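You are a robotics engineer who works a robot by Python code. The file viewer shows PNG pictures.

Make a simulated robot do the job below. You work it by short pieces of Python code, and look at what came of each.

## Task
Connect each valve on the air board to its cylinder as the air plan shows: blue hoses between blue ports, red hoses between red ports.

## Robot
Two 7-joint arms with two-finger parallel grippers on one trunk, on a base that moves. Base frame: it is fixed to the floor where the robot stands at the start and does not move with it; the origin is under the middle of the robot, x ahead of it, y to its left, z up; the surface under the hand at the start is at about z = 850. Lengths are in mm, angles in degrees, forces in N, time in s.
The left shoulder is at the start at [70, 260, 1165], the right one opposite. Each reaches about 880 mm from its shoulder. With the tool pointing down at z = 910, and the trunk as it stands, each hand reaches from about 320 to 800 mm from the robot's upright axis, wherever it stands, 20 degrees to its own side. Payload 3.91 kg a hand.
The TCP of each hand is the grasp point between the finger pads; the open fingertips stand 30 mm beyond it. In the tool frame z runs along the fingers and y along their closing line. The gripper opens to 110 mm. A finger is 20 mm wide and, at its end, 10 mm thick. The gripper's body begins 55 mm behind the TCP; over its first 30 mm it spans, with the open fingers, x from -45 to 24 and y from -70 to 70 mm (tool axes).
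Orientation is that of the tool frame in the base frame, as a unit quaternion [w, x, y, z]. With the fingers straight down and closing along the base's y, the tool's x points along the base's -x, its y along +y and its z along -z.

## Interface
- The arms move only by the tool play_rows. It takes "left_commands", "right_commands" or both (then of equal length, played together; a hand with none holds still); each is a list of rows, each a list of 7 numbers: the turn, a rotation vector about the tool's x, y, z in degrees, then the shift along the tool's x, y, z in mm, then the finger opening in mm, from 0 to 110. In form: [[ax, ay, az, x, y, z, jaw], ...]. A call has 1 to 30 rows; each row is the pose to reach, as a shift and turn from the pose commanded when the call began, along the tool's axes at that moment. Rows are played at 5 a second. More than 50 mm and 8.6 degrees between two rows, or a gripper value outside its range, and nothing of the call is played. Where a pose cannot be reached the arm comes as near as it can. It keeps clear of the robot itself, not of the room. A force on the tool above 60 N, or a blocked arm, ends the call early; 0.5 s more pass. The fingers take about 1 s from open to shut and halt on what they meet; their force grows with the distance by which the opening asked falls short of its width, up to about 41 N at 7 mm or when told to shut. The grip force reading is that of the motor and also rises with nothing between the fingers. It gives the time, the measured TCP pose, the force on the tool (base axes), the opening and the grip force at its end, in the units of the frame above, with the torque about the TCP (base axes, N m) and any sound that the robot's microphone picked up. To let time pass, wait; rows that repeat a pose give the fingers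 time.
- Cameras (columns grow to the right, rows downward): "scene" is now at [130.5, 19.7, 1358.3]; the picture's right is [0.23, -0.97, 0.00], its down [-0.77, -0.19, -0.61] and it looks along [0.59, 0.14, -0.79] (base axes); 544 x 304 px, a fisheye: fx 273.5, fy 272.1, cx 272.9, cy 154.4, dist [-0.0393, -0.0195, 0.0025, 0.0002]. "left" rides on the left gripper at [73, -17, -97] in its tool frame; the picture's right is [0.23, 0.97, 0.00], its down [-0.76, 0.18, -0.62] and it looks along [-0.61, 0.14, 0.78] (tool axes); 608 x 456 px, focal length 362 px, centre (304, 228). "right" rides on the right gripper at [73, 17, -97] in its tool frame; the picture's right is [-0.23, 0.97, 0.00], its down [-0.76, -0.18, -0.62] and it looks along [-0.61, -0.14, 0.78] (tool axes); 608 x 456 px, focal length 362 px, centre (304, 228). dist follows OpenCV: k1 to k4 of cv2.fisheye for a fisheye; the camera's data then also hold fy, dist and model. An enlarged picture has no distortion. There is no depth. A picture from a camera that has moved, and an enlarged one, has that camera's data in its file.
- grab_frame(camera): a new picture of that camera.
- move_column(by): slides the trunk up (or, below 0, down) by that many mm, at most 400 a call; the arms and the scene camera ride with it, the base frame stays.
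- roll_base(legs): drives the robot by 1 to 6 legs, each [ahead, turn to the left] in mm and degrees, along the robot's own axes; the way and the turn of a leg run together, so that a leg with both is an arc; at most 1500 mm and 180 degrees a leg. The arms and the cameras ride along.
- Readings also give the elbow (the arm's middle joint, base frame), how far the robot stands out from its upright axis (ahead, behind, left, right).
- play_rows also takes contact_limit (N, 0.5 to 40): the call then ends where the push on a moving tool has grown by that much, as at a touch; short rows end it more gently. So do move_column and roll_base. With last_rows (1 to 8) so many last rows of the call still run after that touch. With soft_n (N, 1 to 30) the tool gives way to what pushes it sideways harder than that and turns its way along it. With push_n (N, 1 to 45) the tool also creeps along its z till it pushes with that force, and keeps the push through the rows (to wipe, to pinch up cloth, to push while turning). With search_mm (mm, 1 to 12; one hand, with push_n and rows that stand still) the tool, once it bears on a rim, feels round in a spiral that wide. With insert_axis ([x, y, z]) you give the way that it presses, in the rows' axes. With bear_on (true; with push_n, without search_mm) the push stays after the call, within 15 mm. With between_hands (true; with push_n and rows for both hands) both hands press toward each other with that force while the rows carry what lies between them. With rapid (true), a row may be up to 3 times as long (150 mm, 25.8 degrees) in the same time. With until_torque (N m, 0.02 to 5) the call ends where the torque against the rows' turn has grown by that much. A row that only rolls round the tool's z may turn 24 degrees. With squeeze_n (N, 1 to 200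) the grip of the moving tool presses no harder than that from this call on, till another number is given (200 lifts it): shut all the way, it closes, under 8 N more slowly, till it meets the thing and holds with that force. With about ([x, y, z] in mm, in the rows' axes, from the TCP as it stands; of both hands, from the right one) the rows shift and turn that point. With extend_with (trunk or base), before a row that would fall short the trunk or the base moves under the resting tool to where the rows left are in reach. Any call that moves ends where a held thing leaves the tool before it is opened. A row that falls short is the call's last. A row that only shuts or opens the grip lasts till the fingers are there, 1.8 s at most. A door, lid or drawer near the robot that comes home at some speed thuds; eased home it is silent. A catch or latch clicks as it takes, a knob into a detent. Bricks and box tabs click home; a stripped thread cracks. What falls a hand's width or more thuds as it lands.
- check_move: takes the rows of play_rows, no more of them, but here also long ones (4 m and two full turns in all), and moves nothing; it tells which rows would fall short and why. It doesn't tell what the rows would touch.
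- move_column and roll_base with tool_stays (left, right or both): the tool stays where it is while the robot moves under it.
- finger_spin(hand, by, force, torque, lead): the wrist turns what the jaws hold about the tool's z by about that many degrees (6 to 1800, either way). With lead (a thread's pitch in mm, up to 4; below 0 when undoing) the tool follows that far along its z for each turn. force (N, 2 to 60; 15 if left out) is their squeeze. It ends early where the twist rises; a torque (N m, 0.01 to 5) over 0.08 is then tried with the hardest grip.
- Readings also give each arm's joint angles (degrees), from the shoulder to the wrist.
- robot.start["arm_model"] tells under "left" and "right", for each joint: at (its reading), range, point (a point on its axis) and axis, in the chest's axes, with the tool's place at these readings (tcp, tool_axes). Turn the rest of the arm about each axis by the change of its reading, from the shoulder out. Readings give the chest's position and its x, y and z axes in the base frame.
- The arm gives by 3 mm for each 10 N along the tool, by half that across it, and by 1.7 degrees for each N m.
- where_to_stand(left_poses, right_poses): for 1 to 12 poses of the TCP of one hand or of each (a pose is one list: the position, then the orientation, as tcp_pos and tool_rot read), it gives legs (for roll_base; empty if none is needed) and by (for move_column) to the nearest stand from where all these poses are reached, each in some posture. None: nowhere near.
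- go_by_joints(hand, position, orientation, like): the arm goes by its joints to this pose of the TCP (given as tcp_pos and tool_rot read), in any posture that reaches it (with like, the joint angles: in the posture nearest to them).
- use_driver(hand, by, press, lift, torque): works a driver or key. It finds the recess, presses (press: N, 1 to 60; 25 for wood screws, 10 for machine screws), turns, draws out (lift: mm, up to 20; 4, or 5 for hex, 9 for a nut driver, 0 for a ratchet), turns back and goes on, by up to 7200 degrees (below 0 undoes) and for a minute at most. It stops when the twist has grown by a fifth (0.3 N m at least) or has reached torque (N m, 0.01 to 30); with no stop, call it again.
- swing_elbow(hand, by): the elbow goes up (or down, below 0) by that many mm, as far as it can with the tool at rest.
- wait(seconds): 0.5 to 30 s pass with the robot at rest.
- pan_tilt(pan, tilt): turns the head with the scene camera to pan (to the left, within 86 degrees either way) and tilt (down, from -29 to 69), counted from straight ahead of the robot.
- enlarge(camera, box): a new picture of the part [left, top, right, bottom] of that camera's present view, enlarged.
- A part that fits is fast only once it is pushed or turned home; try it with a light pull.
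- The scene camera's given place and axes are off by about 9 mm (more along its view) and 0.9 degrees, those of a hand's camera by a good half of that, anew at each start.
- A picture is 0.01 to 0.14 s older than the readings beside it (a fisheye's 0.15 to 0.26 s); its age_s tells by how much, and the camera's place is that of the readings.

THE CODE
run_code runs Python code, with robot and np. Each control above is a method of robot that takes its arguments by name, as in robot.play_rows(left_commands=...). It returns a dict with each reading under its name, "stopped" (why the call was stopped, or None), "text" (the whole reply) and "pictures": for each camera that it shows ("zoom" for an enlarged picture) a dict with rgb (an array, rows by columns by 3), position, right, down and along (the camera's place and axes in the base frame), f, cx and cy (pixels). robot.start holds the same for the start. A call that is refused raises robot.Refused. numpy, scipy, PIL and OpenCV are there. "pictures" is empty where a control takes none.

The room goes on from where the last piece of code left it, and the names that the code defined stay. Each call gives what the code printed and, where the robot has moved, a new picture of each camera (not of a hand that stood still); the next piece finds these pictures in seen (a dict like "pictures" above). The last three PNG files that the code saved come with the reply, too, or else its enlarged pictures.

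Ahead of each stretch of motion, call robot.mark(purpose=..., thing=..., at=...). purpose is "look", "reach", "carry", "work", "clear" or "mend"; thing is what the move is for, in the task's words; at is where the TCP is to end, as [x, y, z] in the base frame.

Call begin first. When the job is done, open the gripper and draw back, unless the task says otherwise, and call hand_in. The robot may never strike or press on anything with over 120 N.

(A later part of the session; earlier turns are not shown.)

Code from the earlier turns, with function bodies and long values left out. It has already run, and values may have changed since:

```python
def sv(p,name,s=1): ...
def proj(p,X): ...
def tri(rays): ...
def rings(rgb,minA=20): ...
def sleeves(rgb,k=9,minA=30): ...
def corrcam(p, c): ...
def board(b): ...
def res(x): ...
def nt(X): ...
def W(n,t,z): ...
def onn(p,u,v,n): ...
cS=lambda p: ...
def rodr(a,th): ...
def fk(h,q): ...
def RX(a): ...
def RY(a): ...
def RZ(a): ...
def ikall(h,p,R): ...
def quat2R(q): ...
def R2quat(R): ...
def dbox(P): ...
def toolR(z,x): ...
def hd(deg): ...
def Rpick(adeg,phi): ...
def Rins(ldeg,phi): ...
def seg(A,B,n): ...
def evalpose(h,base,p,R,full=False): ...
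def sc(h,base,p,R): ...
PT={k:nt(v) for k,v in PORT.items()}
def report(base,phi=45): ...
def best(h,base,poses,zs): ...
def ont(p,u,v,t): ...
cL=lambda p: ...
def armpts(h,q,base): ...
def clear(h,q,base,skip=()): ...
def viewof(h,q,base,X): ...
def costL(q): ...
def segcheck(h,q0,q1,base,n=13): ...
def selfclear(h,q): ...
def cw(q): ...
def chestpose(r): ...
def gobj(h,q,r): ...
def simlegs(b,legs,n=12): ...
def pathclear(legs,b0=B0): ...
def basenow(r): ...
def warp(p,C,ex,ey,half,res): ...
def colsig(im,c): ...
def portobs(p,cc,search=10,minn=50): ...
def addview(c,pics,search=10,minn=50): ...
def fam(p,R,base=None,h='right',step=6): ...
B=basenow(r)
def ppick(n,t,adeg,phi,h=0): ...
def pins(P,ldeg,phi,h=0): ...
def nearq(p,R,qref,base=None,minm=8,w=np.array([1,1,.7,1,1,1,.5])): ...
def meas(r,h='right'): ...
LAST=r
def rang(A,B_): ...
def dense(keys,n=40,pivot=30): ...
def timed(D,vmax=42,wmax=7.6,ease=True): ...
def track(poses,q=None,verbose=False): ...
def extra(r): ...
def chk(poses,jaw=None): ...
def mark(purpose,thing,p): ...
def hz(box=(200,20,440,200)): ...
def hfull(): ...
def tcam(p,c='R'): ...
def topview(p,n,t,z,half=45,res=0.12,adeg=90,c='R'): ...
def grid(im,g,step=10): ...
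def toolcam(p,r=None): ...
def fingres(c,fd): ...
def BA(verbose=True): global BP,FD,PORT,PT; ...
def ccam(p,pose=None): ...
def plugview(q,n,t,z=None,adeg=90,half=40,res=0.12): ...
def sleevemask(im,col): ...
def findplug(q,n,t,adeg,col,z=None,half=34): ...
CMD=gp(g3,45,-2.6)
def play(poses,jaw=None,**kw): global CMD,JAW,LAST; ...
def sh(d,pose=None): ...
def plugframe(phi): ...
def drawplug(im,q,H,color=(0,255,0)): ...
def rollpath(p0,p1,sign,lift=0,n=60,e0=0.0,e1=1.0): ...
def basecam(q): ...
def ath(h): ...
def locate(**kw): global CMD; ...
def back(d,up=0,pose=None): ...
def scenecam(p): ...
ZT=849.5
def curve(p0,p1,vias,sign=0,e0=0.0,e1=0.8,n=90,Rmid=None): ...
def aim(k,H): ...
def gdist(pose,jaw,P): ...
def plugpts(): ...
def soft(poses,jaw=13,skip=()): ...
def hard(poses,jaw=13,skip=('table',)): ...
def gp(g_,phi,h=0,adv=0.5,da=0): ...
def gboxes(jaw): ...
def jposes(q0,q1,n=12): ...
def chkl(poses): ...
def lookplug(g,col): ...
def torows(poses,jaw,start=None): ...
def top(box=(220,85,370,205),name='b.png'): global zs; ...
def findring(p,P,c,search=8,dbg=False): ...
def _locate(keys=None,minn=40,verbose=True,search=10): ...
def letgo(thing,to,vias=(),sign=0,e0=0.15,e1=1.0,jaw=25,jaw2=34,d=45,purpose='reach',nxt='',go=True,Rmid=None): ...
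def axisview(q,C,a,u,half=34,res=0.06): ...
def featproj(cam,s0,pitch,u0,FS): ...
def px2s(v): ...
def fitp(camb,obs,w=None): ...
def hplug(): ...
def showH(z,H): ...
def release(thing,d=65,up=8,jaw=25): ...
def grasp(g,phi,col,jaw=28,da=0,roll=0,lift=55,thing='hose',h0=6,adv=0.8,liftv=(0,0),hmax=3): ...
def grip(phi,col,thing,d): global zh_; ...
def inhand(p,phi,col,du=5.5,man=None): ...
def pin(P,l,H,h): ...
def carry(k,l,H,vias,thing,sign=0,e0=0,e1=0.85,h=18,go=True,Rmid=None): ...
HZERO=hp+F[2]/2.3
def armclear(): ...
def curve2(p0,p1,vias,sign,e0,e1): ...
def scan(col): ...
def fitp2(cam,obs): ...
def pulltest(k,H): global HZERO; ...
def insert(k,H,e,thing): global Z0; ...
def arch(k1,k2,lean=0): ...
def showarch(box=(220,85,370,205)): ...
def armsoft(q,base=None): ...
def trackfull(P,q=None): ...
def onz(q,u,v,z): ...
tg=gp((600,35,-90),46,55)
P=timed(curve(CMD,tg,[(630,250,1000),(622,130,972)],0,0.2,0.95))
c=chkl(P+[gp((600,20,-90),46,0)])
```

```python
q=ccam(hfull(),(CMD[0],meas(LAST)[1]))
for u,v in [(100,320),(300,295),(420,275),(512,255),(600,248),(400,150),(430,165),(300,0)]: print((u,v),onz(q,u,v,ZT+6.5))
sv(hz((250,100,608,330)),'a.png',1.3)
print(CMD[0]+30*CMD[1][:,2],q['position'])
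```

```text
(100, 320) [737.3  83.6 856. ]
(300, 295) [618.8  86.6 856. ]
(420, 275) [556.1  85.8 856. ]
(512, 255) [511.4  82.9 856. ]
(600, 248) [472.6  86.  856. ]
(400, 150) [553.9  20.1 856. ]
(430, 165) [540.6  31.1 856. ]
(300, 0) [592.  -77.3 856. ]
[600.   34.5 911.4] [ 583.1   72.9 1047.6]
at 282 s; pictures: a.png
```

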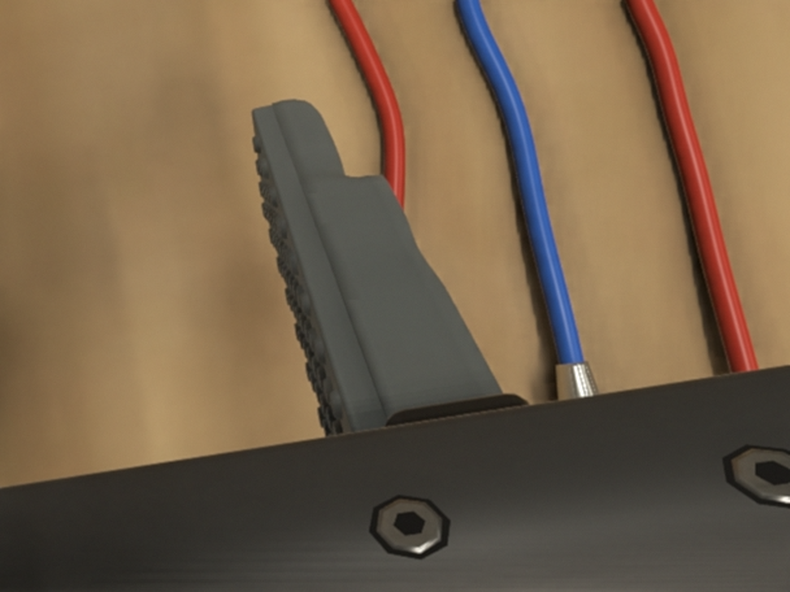

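```python
top((270,110,390,200));sv(robot.grab_frame(camera='left')['pictures']['left'],'l.png',1)
for t_ in (120,150):
    tg=gp((590,t_,-90),46,60);P=timed(dense([CMD,tg]));print(chkl(P));soft(P,56);hard(P,56);trackfull(P)
```

```text
every row is in reach
arches {} plugs (92, 'wrist', 2)
hard (60, 'cbox', 'cyl', 2)
  margin (5, 0) jump 16 clear (np.float64(51.974209503935754), 'cyl', 2) soft (49, 2) end q [  70.   49. -139.  114.  -78.  -20.  118.]
every row is in reach
arches {} plugs (74, 'wrist', 4)
hard (47, 'fing', 'cyl', 4)
  margin (2, 4) jump 10 clear (np.float64(50.48037059297603), 'cyl', 2) soft (25, 4) end q [  74.   42. -145.  113.  -73.  -15.  122.]
at 282 s; pictures: scene, b.png, l.png
```

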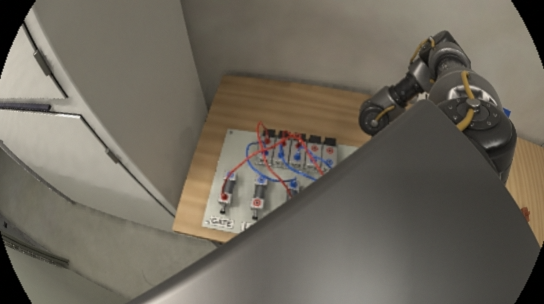

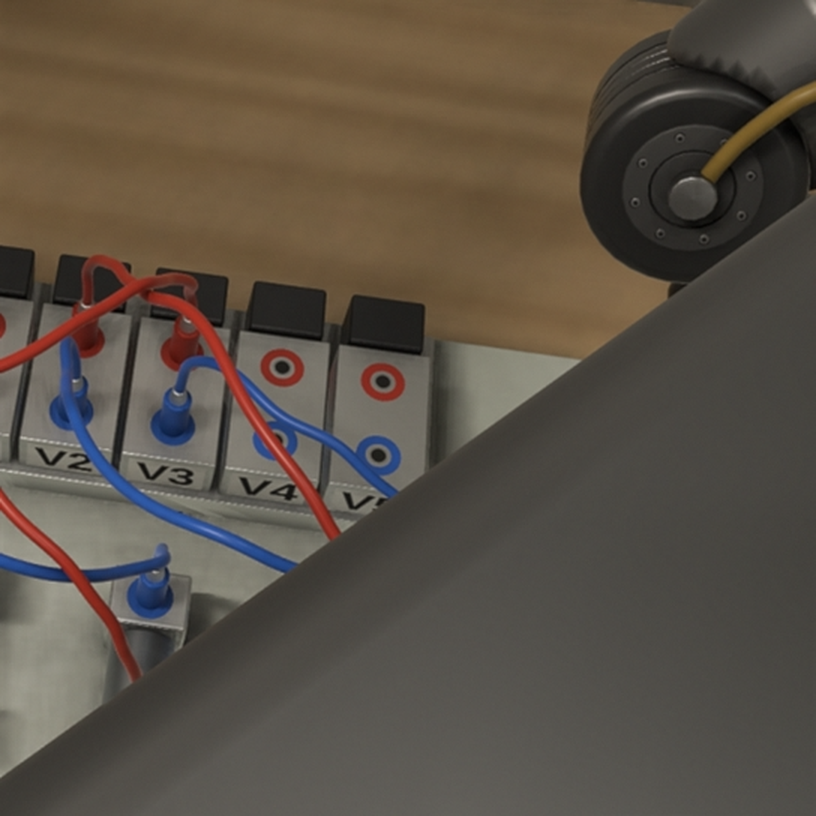

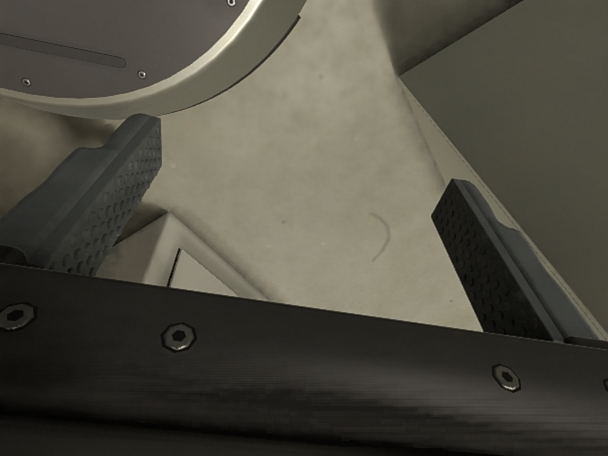

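```python
tg=gp((592,115,-90),46,55);P=timed(dense([CMD,tg]))
mark('reach','blue hose from V3, free plug',gp((592,120,-90),46,0)[0]);r=play(P,56);print(scan('b'))
```

```text
t 283.0 err [-2.5 -1.9  0.5] 0.16 F [-0.5  0.2  0.2] jaw 55.6 0.1 q [65.3, 51.8, -132.4, 112.6, -81.7, -22.2, 117.4]
[('r', [546.0, 162.0], [478.9, 120.5, 856.0]), ('b', [370.0, 62.0], [552.6, 48.4, 856.0]), ('b', [467.0, 132.0], [511.8, 97.8, 856.0])]
at 283 s; pictures: scene, right
```

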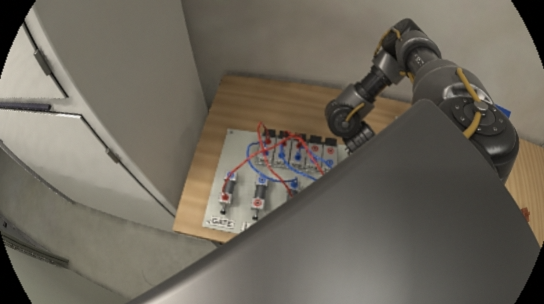

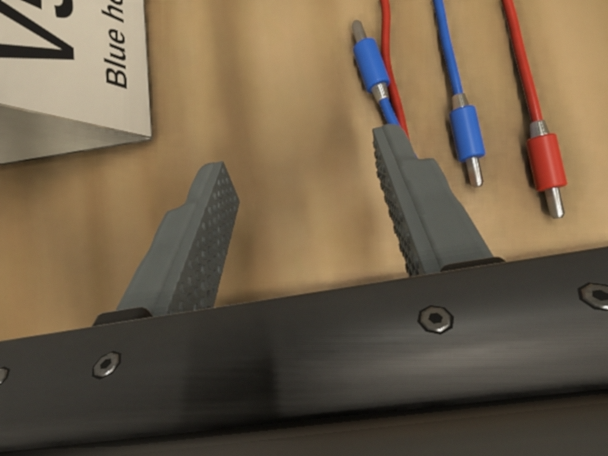

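```python
g_=lookplug((552.6,48.4,-85),'b');print(g_)
zz=hz((310,0,450,150));sv(zz,'a.png',1.3);q=ccam(zz,(CMD[0],meas(LAST)[1]));print(zz['rgb'].shape)
```

```text
plug [552.4  49.  -82.6] size 12.8 28.7 fill 0.94
(np.float64(552.3730097455689), np.float64(48.97717083882538), np.float64(-82.6140594482422))
(456, 608, 3)
at 283 s; pictures: plug.png, a.png
```

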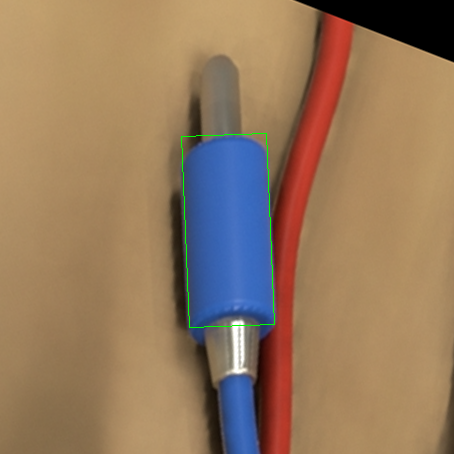

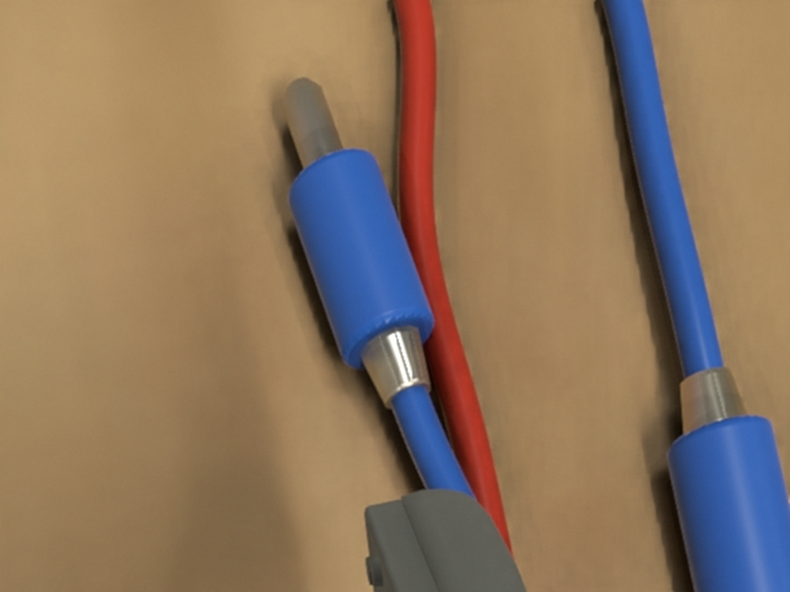

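```python
side=hd(g_[2]+90);g2=(g_[0]+15.5*side[0],g_[1]+15.5*side[1],g_[2]);print(g2)
P=timed(dense([CMD,gp(g2,45,24,adv=1.5),gp(g2,45,10,adv=1.5),gp(g2,45,7,adv=1.5)]),vmax=22);c=chkl(P+[gp(g2,45,-3)]);print(c);hard(P,51)
if c.startswith('every'):
    mark('reach','blue hose from V3, free plug',gp(g2,45,0,adv=1.5)[0]);r=play(P,51);print(meas(r)[0]-gp(g2,45,0,adv=1.5)[0]);sv(hz((200,60,440,240)),'a.png',1.4)
```

```text
(np.float64(567.744402166933), np.float64(50.96973075722929), np.float64(-82.6140594482422))
every row is in reach
hard (43, 'cbox', 'board', 5)
t 284.6 err [ 0.3 -0.1 -0.5] 0.27 F [0.1 0.4 0.3] jaw 50.7 0.0 q [54.1, 51.0, -137.2, 107.3, -72.6, -35.1, 111.8]
[ 0.3 -0.1  6.5]
at 285 s; pictures: scene, right, a.png
```

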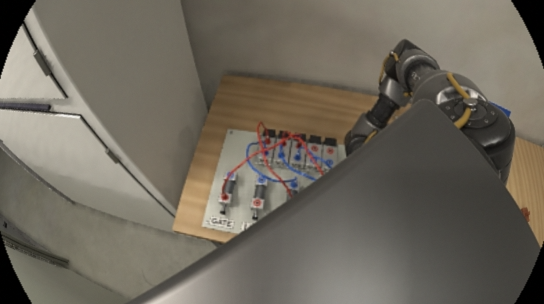

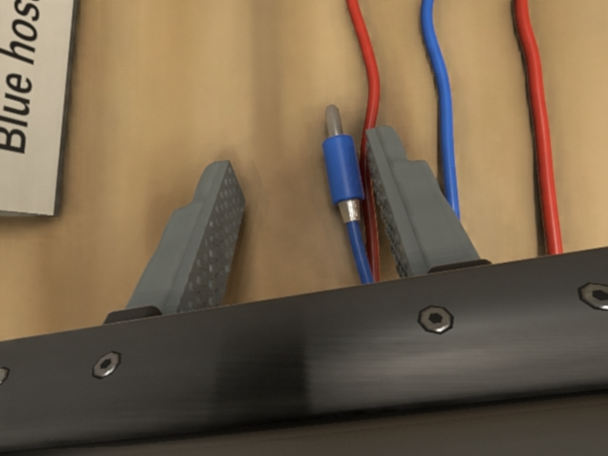

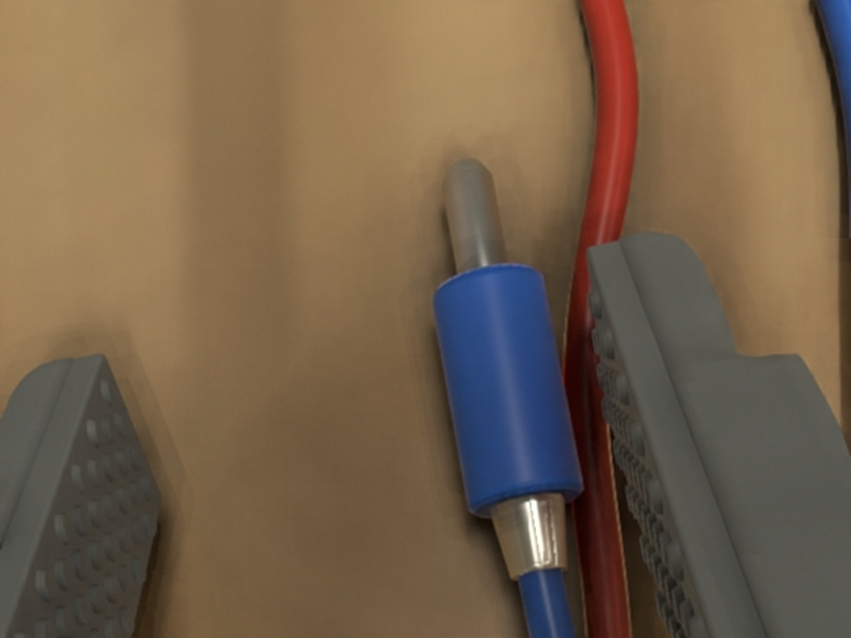

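```python
r=play([CMD]*4,[43,35,27,21]);sv(hz((200,60,440,240)),'a.png',1.4);g_=lookplug(g2,'b')
```

```text
t 286.2 err [ 0.7 -0.2 -0.3] 0.23 F [ 0.2 -0.7 -0.9] jaw 20.7 0.1 q [54.1, 51.1, -137.2, 107.3, -72.6, -35.1, 111.6]
plug [564.9  48.2 -76.9] size 12.48 27.75 fill 0.9
at 286 s; pictures: scene, right, a.png, plug.png
```

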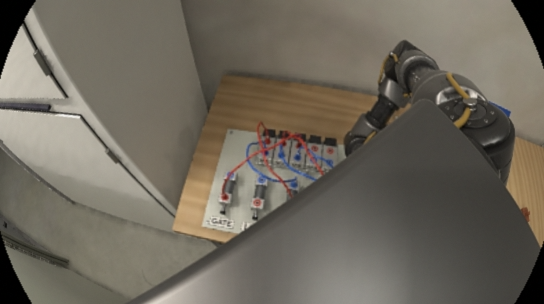

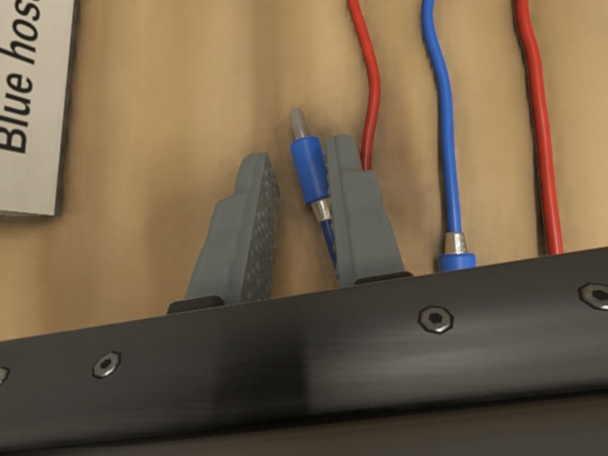

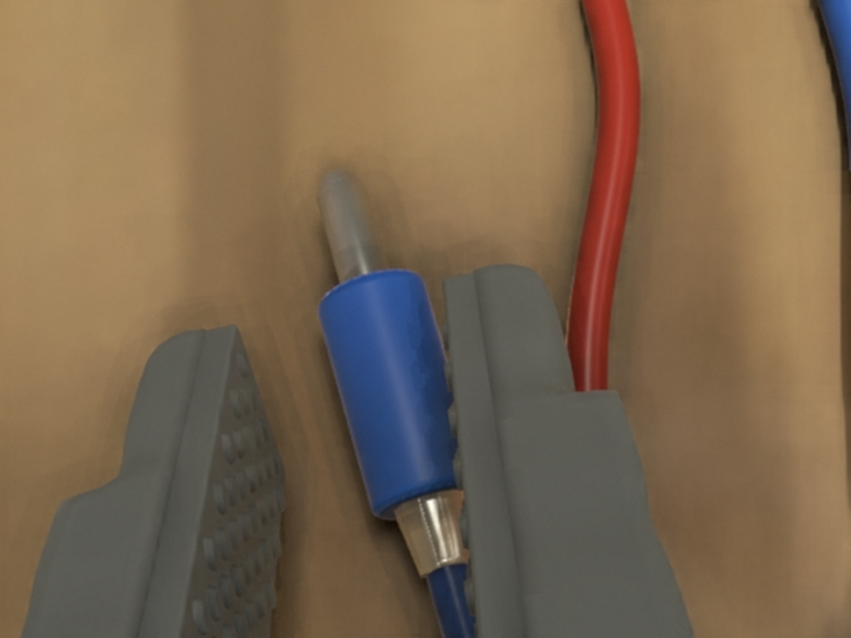

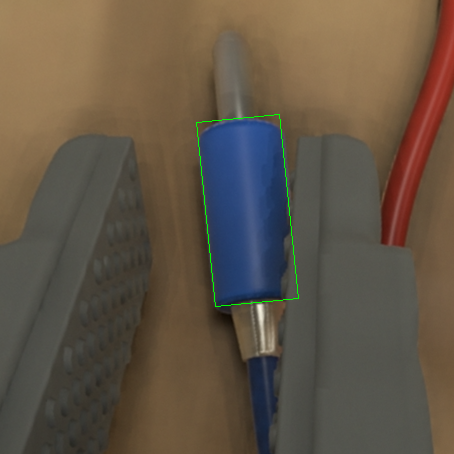

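```python
g3=(g_[0]+4.2*side[0],g_[1]+4.2*side[1],g2[2]);P0=lambda h:gp(g3,45,h,adv=0.3)
print(P0(7)[0]-CMD[0])
r=play([P0(h) for h in np.r_[5.5,4,np.arange(2.5,-7.1,-1.2)]],contact_limit=2.5)
ht=CMD[0][2]-P0(0)[0][2];print('touch',ht)
if r['stopped'] and ht<2.5: H=grip(45,'b','blue hose from V3, free plug',[15,20,55])
```

```text
[ 1.2 -1.1  0. ]
TOUCH stopped in row 7 ( short by [ 0.   0.  -6.2]
t 288.2 err [ 0.4  0.3 -0. ] 0.23 F [ 0.5 -0.   0.4] jaw 20.7 0.0 q [53.3, 50.8, -136.9, 105.8, -71.7, -35.0, 110.5]
   > stopped in row 7 (right hand): the force on the tool changed by as much as was asked; the commanded pose now lies on the row's line, as far along as the tool got
touch 0.3400000000002592
t 289.1 err [ 0.6  0.3 -0. ] 0.27 F [ 0.2 -0.1  0.2] jaw 10.7 41.2 q [53.3, 50.8, -136.9, 105.8, -71.7, -35.0, 110.5]
t 290.5 err [-0.1 -1.2  1.1] 0.07 F [0.5 0.3 0.1] jaw 10.6 41.2 q [61.7, 54.3, -136.3, 116.0, -81.5, -32.5, 116.3]
feat [67, 298, 754, 899] s0,pitch,u0 [0.94, -1.31, 0.18] res [-0.7, 1.0, -1.2, 0.9, 0.3, -1.1] left edge [-6.64, -6.52] tip dev 0.81
tip y -0.26 width 6.0
at 290 s; pictures: scene, right, a.png
```

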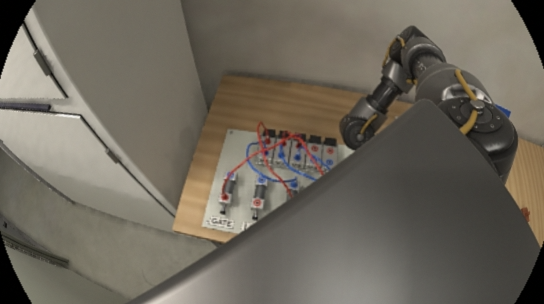

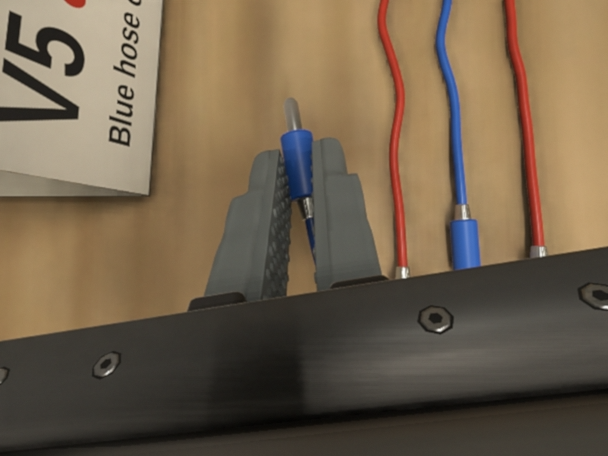

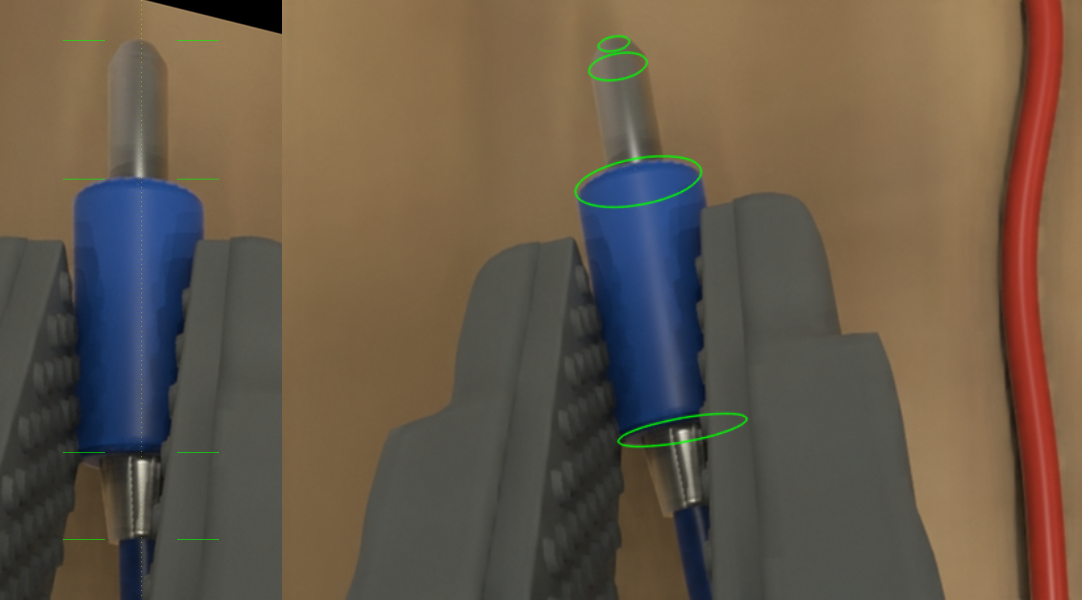

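```python
print(CMD[0]+30*CMD[1][:,2])
for l in (10,20,30):
    p=pin(PT['cb0'],l,H,-15);print(l);soft([p,sh([0,0,33],p),sh([0,0,80],p)],25);hard([p],25);fam(*p,step=4)
for l,vias,e0,e1 in [(20,[(630,170,1010),(670,320,1120),(650,470,1145),(575,595,1070)],0,0.8),(20,[(630,170,1010),(670,320,1120),(650,470,1145),(575,595,1070)],0,0.95)]:
    P=carry('cb0',l,H,vias,'blue hose V3-GATE',0,e0,e1,go=False);trackfull(P)
```

```text
[584.2  68.4 911.9]
10
arches {'vb0cb2': (9, 'body', 0)} plugs (37, 'body', 0)
hard (6, 'fing', 'cyl', 0)
   [  65.8    9.8 -106.9   37.7  -81.5   42.3  -32. ] 2 123 [ 613.9  466.3 1251. ]
   [  68.7   12.  -114.8   46.6  -70.8   47.5  -21.9] 13 131 [ 628.6  458.1 1265.5]
   [  72.7   13.3 -125.3   54.9  -55.1   52.5   -8.9] 21 132 [ 641.   454.5 1285.8]
   [  76.4   13.2 -135.8   60.4  -38.    55.7    4. ] 11 132 [ 647.2  456.5 1304.7]
20
arches {'vb0cb2': (23, 'body', 0)} plugs (53, 'body', 0)
hard (6, 'fing', 'cyl', 0)
   [  65.3   -6.4 -145.9   18.1  -82.5   76.6  -48. ] 1 80 [ 538.7  524.4 1234.6]
   [  68.3   -1.5 -134.4   27.6  -78.8   65.   -41.3] 5 86 [ 567.8  514.6 1254. ]
   [  70.4    2.2 -131.3   36.9  -71.4   60.6  -32. ] 12 95 [ 589.3  503.5 1267.4]
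   [  74.3    5.4 -136.6   48.6  -54.4   61.2  -16. ] 10 114 [ 611.4  493.2 1289.6]
   [  77.     6.1 -143.1   54.4  -39.7   62.5   -4. ] 3 126 [ 619.9  491.  1304.5]
30
arches {} plugs (57, 'fing', 0)
hard (6, 'fing', 'cyl', 0)
none
23 every row is in reach
arches {} plugs (64, 'fing', 22)
hard (39, 'fing', 'cyl', 22)
 seated: arches {'vb0cb2': (23, 'body', 0)} plugs (54, 'body', 0)
  margin (0, 3) jump 282 clear (np.float64(38.76126036192208), 'cyl', 22) soft (71, 0) end q [  77.    9. -129.   53.  -64.   56.  -20.]
21 every row is in reach
arches {} plugs (64, 'fing', 20)
hard (39, 'fing', 'cyl', 20)
 seated: arches {'vb0cb2': (23, 'body', 0)} plugs (54, 'body', 0)
  margin (1, 1) jump 10 clear (np.float64(38.76896670581798), 'cyl', 20) soft (71, 0) end q [  79.    9. -134.   58.  -54.   58.  -12.]
at 290 s; pictures: scene
```

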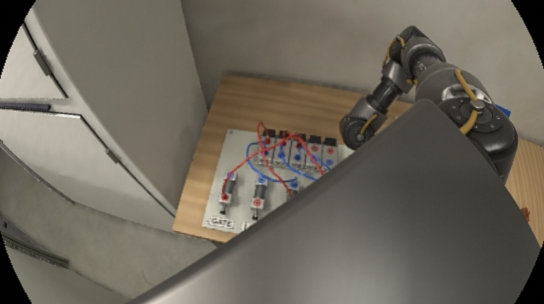

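```python
e=carry('cb0',17,H,[(630,170,1010),(665,320,1125),(640,470,1150),(565,595,1070)],'blue hose V3-GATE',0,0,0.92);armclear();top((190,85,370,205))
```

```text
21 every row is in reach
arches {} plugs (65, 'fing', 20)
hard (39, 'fing', 'cyl', 20)
 seated: arches {'vb0cb2': (19, 'body', 0)} plugs (49, 'body', 0)
t 295.0 err [-1.  -0.5 -0.4] 0.44 F [ 0.5  0.7 -0.3] jaw 10.6 41.1 q [79.2, 11.1, -132.7, 61.2, -50.7, 56.3, -6.5]
rings [('cb0', 72, 10.5), ('cr1', 72, 10.5), ('cb1', 72, 10.5), ('cr2', 44, 10.5)] 
  off [-1.26, 2.33, -0.79, -0.0, -0.03, -0.03] sd [0.18, 0.08, 0.12] cost 0.4
tip - port [-1.3  1.9 17.3] axis [-0.001, -0.007, -1.0]
arm clear 129 lwall 11 elbow [ 644.9  474.4 1323.2]
at 295 s; pictures: scene, right, a.png, b.png
```

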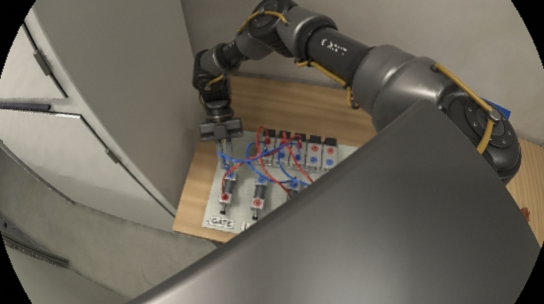

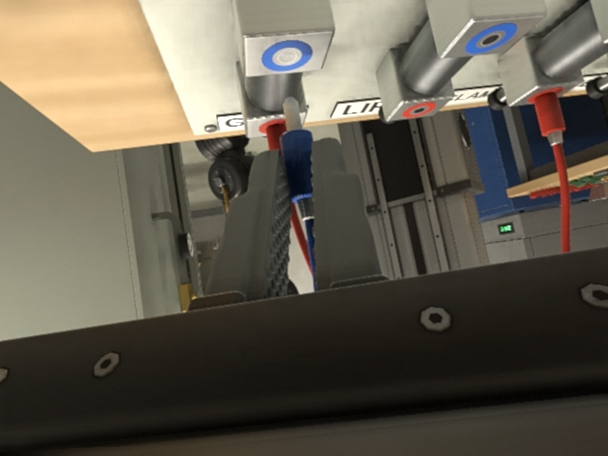

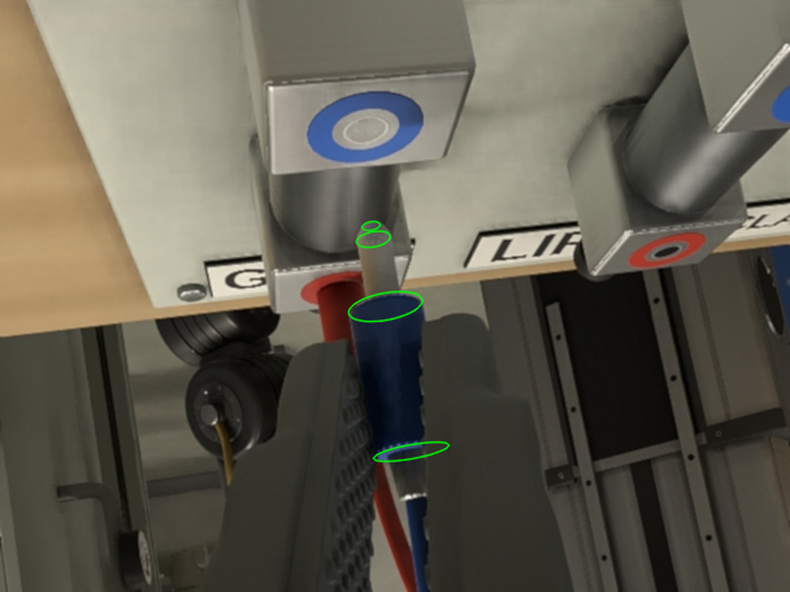

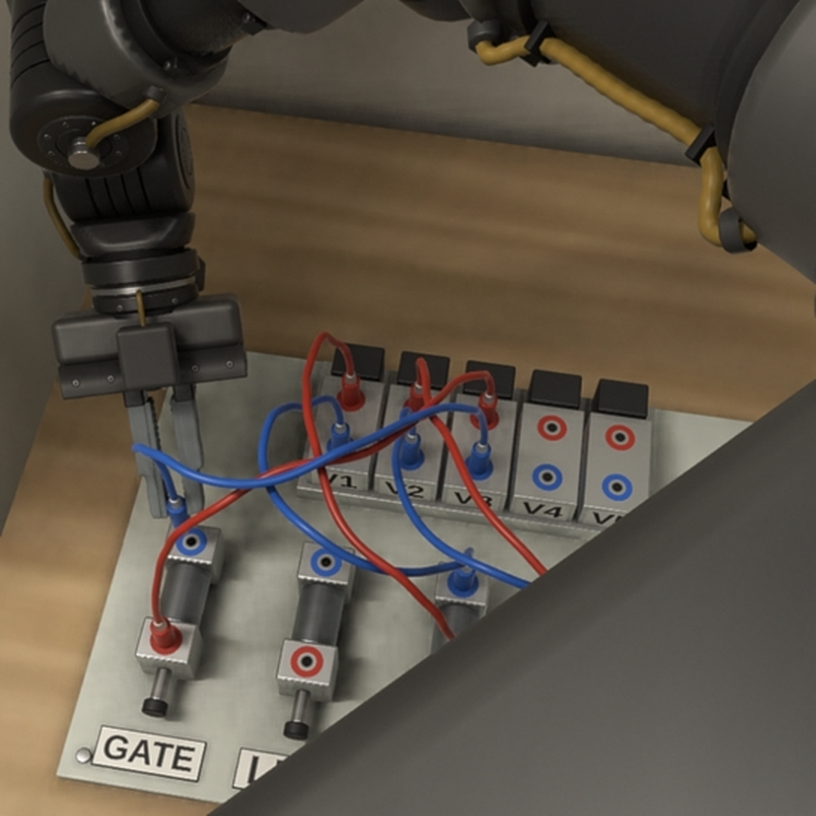

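```python
ok=insert('cb0',H,e,'blue hose V3-GATE');print(ok)
```

```text
t 296.2 err [-1.6  0.5  1.1] 0.34 F [ 0.3 -0.4 -0.7] jaw 10.6 41.5 q [77.8, 10.6, -133.6, 59.2, -49.7, 56.7, -7.5]
at mouth [0.2 0.5 4.8]
t 297.5 err [-2.2 -0.5  1.3] 0.39 F [0.9 0.4 5.1] jaw 10.6 41.3 q [76.4, 9.6, -134.7, 56.6, -49.0, 57.9, -8.1]
t 299.2 err [-0.8  0.5  5.5] 0.88 F [-1.4  0.3 18.3] jaw 10.6 41.0 q [74.9, 8.2, -136.5, 53.0, -47.9, 60.3, -9.0]
   > heard: snap
depth -15.167936979057686
t 300.0 err [-1.3  0.2 -1.9] 0.32 F [-3.3  2.3 -6.7] jaw 10.6 41.1 q [75.4, 9.2, -135.1, 55.3, -48.3, 57.8, -8.4]
pull -6.7 tip - port [  0.   -0.  -15.2]
True
at 300 s; pictures: scene, right, a.png
```

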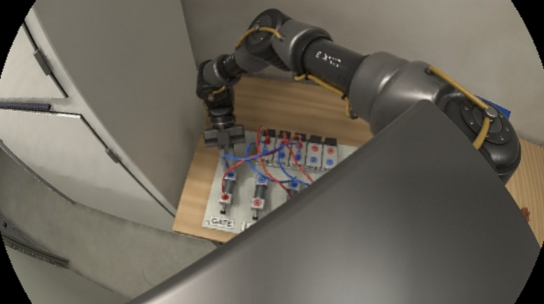

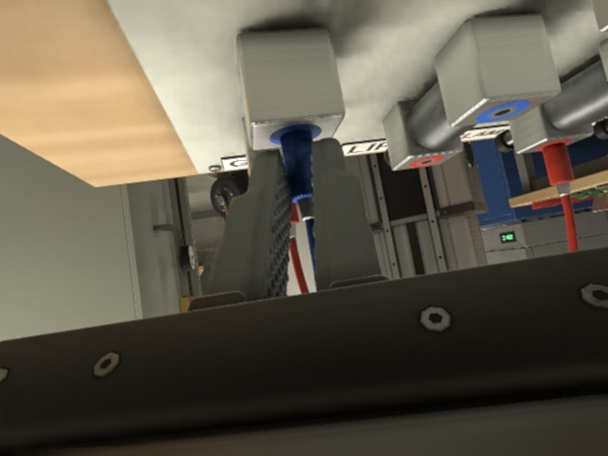

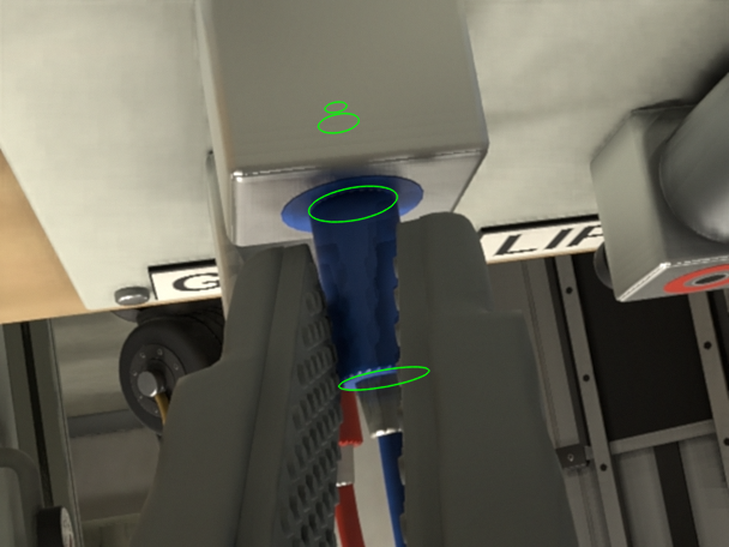

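```python
b=back(45,18,ath(HZERO));c=chkl([ath(HZERO),back(25),b]);print(c)
if c.startswith('every'):
    r=release('blue hose V3-GATE',d=45,up=18);arch('vb2','cb0');HALF=[]
print(B,basenow(LAST)); print(LAST.keys())
print({k:LAST[k] for k in LAST if k not in ('pictures','text')})
showarch((190,85,370,205))
```

```text
every row is in reach
t 300.7 err [ 0.6 -0.8  1. ] 0.23 F [-0.8  0.  -0.2] jaw 23.9 0.0 q [75.2, 8.6, -135.8, 54.2, -48.4, 58.6, -8.5]
t 301.8 err [ 1.7 -0.6  0.6] 0.19 F [-0.3 -0.8  1.1] jaw 24.7 0.2 q [81.2, 9.1, -138.3, 54.6, -50.5, 64.2, -10.0]
[np.float64(114.81471982978833), np.float64(382.9928460303237), np.float64(45.14859565062803), 1413.9] [np.float64(114.74262728478429), np.float64(383.1145122333335), np.float64(45.14859565062803), 1415.2]
dict_keys(['stopped', 'text', 'time_s', 'left_tcp_pos', 'left_tool_rot', 'left_wrist_force', 'left_wrist_torque', 'left_gripper_width', 'left_grasp_force', 'left_joint angles', 'left_elbow', 'right_tcp_pos', 'right_tool_rot', 'right_wrist_force', 'right_wrist_torque', 'right_gripper_width', 'right_grasp_force', 'right_joint angles', 'right_elbow', "right joints allow a turn about the tool's z of", 'trunk travel left (down, up)', 'robot x, y, heading', 'stands out', 'chest position', 'chest axes', 'head pan, tilt', 'pictures'])
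{'stopped': None, 'time_s': 301.8, 'left_tcp_pos': [-128.6, 629.7, 538.2], 'left_tool_rot': [-0.013, -0.493, 0.87, 0.023], 'left_wrist_force': [0.5, 0.6, 1.0], 'left_wrist_torque': [-0.02, 0.04, -0.01], 'left_gripper_width': 110.0, 'left_grasp_force': 0.1, 'left_joint angles': [-4.1, -2.4, -3.9, 18.5, 5.8, -14.7, 1.9], 'left_elbow': [-150.4, 587.0, 1035.6], 'right_tcp_pos': [414.6, 732.2, 975.7], 'right_tool_rot': [0.111, 0.886, 0.247, -0.376], 'right_wrist_force': [-0.1, -0.8, 1.1], 'right_wrist_torque': [0.01, 0.01, 0.01], 'right_gripper_width': 24.7, 'right_grasp_force': 0.2, 'right_joint angles': [81.2, 9.1, -138.3, 54.6, -50.5, 64.2, -10.0], 'right_elbow': [501.2, 626.4, 1332.1], "right joints allow a turn about the tool's z of": [210.0, -170.0], 'trunk travel left (down, up)': [-925.0, 15.0], 'robot x, y, heading': [16.2, 399.6, 59.5], 'stands out': [673.0, 284.0, 323.0, 381.0], 'chest position': [19.9, 402.2, 1415.2], 'chest axes': [[0.5082, 0.8612, -0.0002], [-0.8612, 0.5082, -0.0001], [0.0001, 0.0002, 1.0]], 'head pan, tilt': [-35.9, 60.0]}
at 302 s; pictures: scene, right, b.png
```

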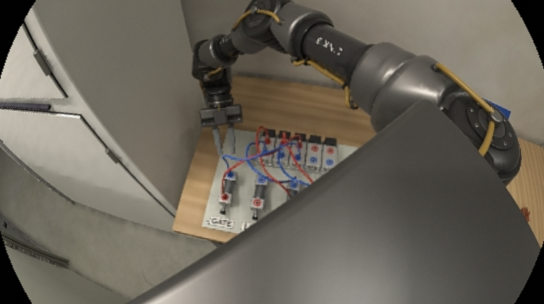

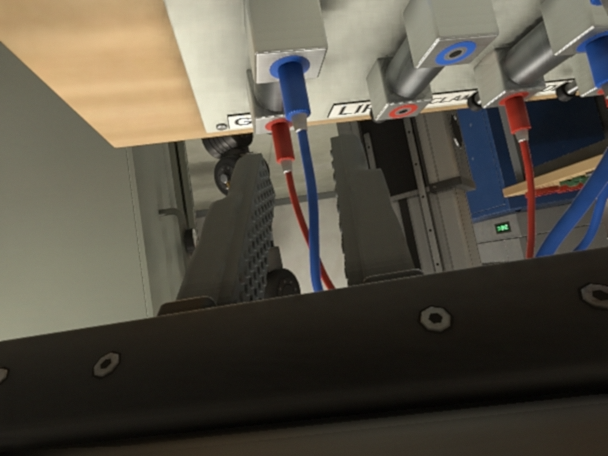

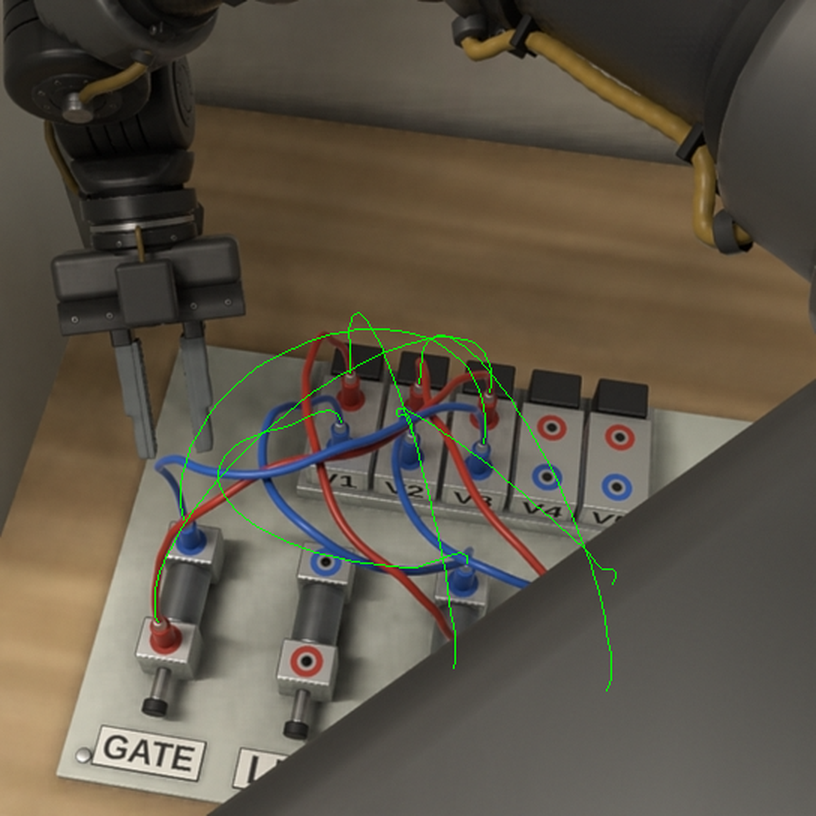

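```python
import time
arch('vb2','cb0',-25);arch('vr2','cr0',-10);arch('vr0','cr2',12);arch('vr1','cr3',8);arch('vb1','cb3',18);arch('vb0','cb2',22)
def FT(f,R): return (np.array(f,float)-30*R[:,2],R)
KEY={'Dl':[gp((543,132,90),45)],'Bl':[gp((479,124,90),45)],'Al':[gp((368,132,90),45)],
 'vr3':[pins(PT['vr3'],280,45)],'vb4':[pins(PT['vb4'],270,45,30)],
 'tailD':[gp((560,0,-90),45)],'tailA':[gp((440,0,-110),45)],
 'cr4':[pins(PT['cr4'],l,45,10) for l in (240,270,300,330)],'cb4':[pins(PT['cb4'],l,45,10) for l in (270,300,330)],
 'cb1':[pins(PT['cb1'],l,45,0) for l in (180,195)],'cr1':[pins(PT['cr1'],l,45,0) for l in (180,200)],
 'over':[FT((540,400,1150),Rins(l,45)) for l in (200,230)],'over2':[FT((460,500,1120),Rins(l,45)) for l in (190,)]}
def sc_up(base,p):
    r_=evalpose('right',base,p[0],p[1],True)
    if r_ is None: return -99
    Q,s_,m,c,E=r_;k=(Q[:,2]<30)&(Q[:,1]<140)&(np.abs(Q[:,5])<100)
    return s_[k].max() if k.any() else -50
def stand(base): return {k:int(max(sc_up(base,p) for p in v)) for k,v in KEY.items()}
t0=time.time()
for b in [B,(36,369,10,1414),(36,369,10,1330),(0,369,10,1380),(36,369,0,1414),(20,330,20,1414)]: print(np.round(b),stand(b))
print(time.time()-t0)
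```

```text
[ 115.  383.   45. 1414.] {'Dl': 36, 'Bl': 29, 'Al': 17, 'vr3': 41, 'vb4': 25, 'tailD': 15, 'tailA': 19, 'cr4': 30, 'cb4': 40, 'cb1': -26, 'cr1': -26, 'over': -99, 'over2': -99}
[  36  369   10 1414] {'Dl': 30, 'Bl': 28, 'Al': 20, 'vr3': 37, 'vb4': 51, 'tailD': 7, 'tailA': 6, 'cr4': 43, 'cb4': 49, 'cb1': 17, 'cr1': 16, 'over': -50, 'over2': -99}
[  36  369   10 1330] {'Dl': 32, 'Bl': 28, 'Al': 23, 'vr3': 44, 'vb4': 49, 'tailD': 4, 'tailA': 3, 'cr4': 38, 'cb4': 37, 'cb1': 18, 'cr1': 18, 'over': 9, 'over2': -99}
[   0  369   10 1380] {'Dl': 32, 'Bl': 28, 'Al': 24, 'vr3': 32, 'vb4': 48, 'tailD': 7, 'tailA': 4, 'cr4': 40, 'cb4': 50, 'cb1': 18, 'cr1': 19, 'over': 17, 'over2': -99}
[  36  369    0 1414] {'Dl': 28, 'Bl': 28, 'Al': 24, 'vr3': 19, 'vb4': 39, 'tailD': 8, 'tailA': 4, 'cr4': 44, 'cb4': 48, 'cb1': 7, 'cr1': 8, 'over': 22, 'over2': -50}
[  20  330   20 1414] {'Dl': 32, 'Bl': 29, 'Al': 24, 'vr3': 45, 'vb4': 52, 'tailD': 8, 'tailA': 8, 'cr4': 46, 'cb4': 45, 'cb1': 21, 'cr1': 19, 'over': 10, 'over2': -99}
0.6338260173797607
at 302 s; pictures: none, as the robot has not moved
```

```python
KEY.update({'tailD':[gp((560,0,-90),ph,da=da) for ph in (45,50) for da in (0,15,-15)],'tailA':[gp((470,0,-105),ph,da=da) for ph in (45,50) for da in (0,15,-15)],
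 'over':[FT((540,390,1150),Rins(l,45)) for l in (210,240,260)],'over2':[FT((440,490,1110),Rins(l,45)) for l in (200,215,230)],'down':[FT((420,505,1010),Rins(l,45)) for l in (185,200,210)]})
res=[];t0=time.time()
for n_ in (-120,-80,-40,0):
    for t_ in (250,310,365):
        for h_ in (5,15,25,35):
            for z_ in (1330,1414):
                s=stand((n_,t_,h_,z_));res.append((min(s.values()),sum(min(v,25) for v in s.values()),(n_,t_,h_,z_),s))
res.sort(key=lambda a:(-a[0],-a[1]))
for a in res[:14]: print(a[0],a[2],list(a[3].values()))
print(list(KEY),time.time()-t0)
```

```text
13 (-80, 250, 35, 1414) [42, 40, 32, 27, 56, 15, 13, 52, 53, 28, 28, 32, 21, 24]
13 (-80, 365, 25, 1414) [36, 35, 28, 16, 50, 27, 13, 48, 58, 34, 34, 33, 15, 27]
13 (-80, 310, 35, 1414) [40, 40, 32, 32, 57, 19, 13, 49, 54, 37, 34, 28, 13, 23]
12 (-40, 250, 35, 1414) [40, 36, 28, 42, 58, 12, 13, 47, 50, 27, 26, 23, 18, 18]
11 (-40, 310, 25, 1414) [36, 33, 28, 32, 52, 16, 11, 48, 52, 25, 25, 28, 18, 22]
11 (0, 365, 15, 1414) [32, 28, 24, 33, 51, 18, 11, 43, 52, 22, 21, 26, 13, 22]
10 (-40, 365, 15, 1414) [32, 32, 26, 14, 50, 24, 10, 47, 55, 22, 23, 34, 18, 27]
10 (0, 310, 25, 1414) [36, 32, 24, 45, 56, 11, 10, 46, 45, 24, 22, 20, 13, 17]
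10 (-40, 250, 25, 1414) [38, 36, 28, 26, 53, 10, 10, 47, 52, 15, 16, 33, 15, 19]
10 (0, 250, 25, 1414) [36, 34, 26, 41, 54, 10, 10, 46, 46, 14, 14, 26, 18, 17]
9 (-40, 365, 25, 1414) [36, 32, 28, 35, 55, 21, 12, 43, 53, 33, 31, 25, 9, 22]
9 (-80, 310, 25, 1414) [36, 36, 32, 9, 49, 21, 11, 46, 59, 25, 26, 36, 21, 27]
9 (0, 310, 15, 1414) [33, 32, 24, 30, 49, 10, 9, 44, 51, 13, 13, 29, 15, 17]
9 (0, 365, 5, 1414) [31, 28, 24, 10, 41, 22, 9, 46, 50, 11, 12, 36, 21, 16]
['Dl', 'Bl', 'Al', 'vr3', 'vb4', 'tailD', 'tailA', 'cr4', 'cb4', 'cb1', 'cr1', 'over', 'over2', 'down'] 15.897346496582031
at 302 s; pictures: none, as the robot has not moved
```

```python
def legpath(b,legs,n=8):
    b=np.array(b,float);out=[b.copy()]
    for a,tu in legs:
        for i in range(n):
            h=b[2]+tu/n/2;b[:2]+=a/n*hd(h)[:2];b[2]+=tu/n;out.append(b.copy())
    return out
def ride(pose,b0,b1):
    R=RZ(np.array(float(b1[2]-b0[2])));o0=np.array([b0[0],b0[1],b0[3]]);o1=np.array([b1[0],b1[1],b1[3]]);return (R@(pose[0]-o0)+o1,R@pose[1])
legs=[[-60,-20],[-120,0]];BP=legpath(B,legs);B2=BP[-1];print(B2,stand(B2))
fin=gp((543,128,90),45,135);pre=ride(fin,B2,B);print(pre[0]+30*pre[1][:,2]);fam(*pre,step=4)
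sw=[ride(pre,B,b) for b in BP];soft(sw,42);hard(sw,42)
print([int(np.linalg.norm(b[:2]-[-45,722])) for b in BP])
P=timed(curve(CMD,pre,[(660,590,1010),(740,510,1010)],0,0,1.0));print(len(P),chkl(P));soft(P,42);hard(P,42);trackfull(P)
sc=scenecam(robot.grab_frame(camera='scene')['pictures']['scene'])
for X in [(560,0,856),(470,0,856),(543,132,856),(368,132,856),(456,225,893),(457,501,893)]:
    p=ride((np.array(X,float),np.eye(3)),B2,B)[0];u,v=proj(sc,p)[0];print(X,round(u),round(v),'edge',round(304-(u-125)*204/305))
```

```text
[ -42.6  297.6   25.1 1413.9] {'Dl': 36, 'Bl': 36, 'Al': 28, 'vr3': 30, 'vb4': 54, 'tailD': 15, 'tailA': 11, 'cr4': 46, 'cb4': 52, 'cb1': 23, 'cr1': 23, 'over': 29, 'over2': 19, 'down': 23}
[723.  424.4 991.6]
   [   9.1   51.6    1.2   88.3  -80.6    2.5 -156.7] 3 120 [ 606.7   87.7 1187.3]
   [  10.    59.9  -12.6   91.1  -67.     9.9 -152. ] 16 127 [ 623.    65.8 1226.7]
   [  15.    66.9  -28.4   93.2  -54.4   15.  -147. ] 25 133 [ 639.3   56.5 1264.3]
   [  34.9   74.2  -62.2   95.3  -36.5   20.  -139.4] 32 136 [ 661.9   58.8 1315.8]
   [  83.5   73.1 -129.9   96.9  -10.2   23.4 -128. ] 17 136 [ 691.6   90.7 1379.3]
arches {} plugs (68, 'fing', 0)
hard (61, 'body', 'plan10', 7)
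[374, 377, 379, 381, 383, 385, 386, 388, 389, 392, 395, 398, 402, 407, 412, 418, 424]
19 every row is in reach
arches {} plugs (58, 'fing', 0)
hard (59, 'wrist', 'wall', 10)
  margin (9, 0) jump 8 clear (np.float64(66.46008273294399), 'cyl', 0) soft (96, 0) end q [  69.   75. -108.   97.  -19.   23. -132.]
(560, 0, 856) 330 125 edge 167
(470, 0, 856) 338 147 edge 161
(543, 132, 856) 294 135 edge 191
(368, 132, 856) 308 182 edge 182
(456, 225, 893) 272 156 edge 206
(457, 501, 893) 181 171 edge 266
at 302 s; pictures: scene
```

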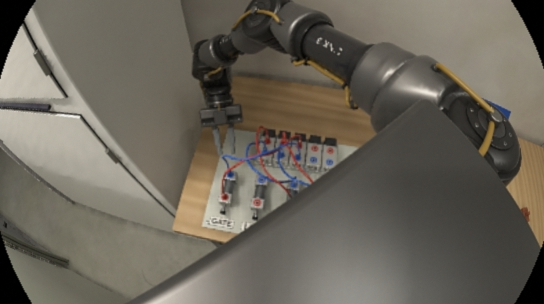

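```python
mark('reach','red hose for V4',gp((543,132,90),45,0)[0])
r=play(P,42)
if not r['stopped']:
    r=robot.roll_base(legs=legs);LAST=r;CMD=meas(r);B=basenow(r);print(r['stopped'],np.round(B,1),CMD[0]+30*CMD[1][:,2],r['right_joint angles'])
    print(scan('r'));top((180,80,360,215))
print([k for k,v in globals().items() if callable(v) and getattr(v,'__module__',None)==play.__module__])
```

```text
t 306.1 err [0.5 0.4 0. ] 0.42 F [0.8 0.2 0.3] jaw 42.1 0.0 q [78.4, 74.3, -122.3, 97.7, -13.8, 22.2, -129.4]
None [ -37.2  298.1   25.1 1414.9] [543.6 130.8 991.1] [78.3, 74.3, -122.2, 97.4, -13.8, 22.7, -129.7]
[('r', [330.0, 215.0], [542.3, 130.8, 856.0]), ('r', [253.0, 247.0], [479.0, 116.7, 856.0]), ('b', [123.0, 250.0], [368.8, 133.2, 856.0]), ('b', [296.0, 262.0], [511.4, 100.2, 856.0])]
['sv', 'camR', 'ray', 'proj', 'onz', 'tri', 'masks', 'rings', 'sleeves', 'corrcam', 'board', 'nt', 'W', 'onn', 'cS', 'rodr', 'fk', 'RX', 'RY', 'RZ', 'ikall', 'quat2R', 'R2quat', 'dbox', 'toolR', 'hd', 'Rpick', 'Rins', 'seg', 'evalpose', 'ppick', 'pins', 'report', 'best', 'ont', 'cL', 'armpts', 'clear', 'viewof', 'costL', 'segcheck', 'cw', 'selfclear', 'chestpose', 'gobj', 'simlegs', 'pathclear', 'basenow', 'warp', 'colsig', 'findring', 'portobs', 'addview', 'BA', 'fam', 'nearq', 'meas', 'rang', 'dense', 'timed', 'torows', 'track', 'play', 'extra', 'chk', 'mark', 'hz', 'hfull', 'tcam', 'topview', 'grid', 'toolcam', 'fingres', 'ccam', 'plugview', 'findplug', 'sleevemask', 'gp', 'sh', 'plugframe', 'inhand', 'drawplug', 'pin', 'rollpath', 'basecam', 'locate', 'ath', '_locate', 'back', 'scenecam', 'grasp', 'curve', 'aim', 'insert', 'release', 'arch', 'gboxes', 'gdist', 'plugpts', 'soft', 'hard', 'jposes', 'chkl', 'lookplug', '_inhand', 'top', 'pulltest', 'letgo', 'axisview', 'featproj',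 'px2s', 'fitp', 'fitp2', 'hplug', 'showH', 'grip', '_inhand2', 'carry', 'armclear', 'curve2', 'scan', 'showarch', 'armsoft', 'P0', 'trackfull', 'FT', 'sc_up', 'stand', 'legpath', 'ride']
at 309 s; pictures: scene, right, left, b.png
```

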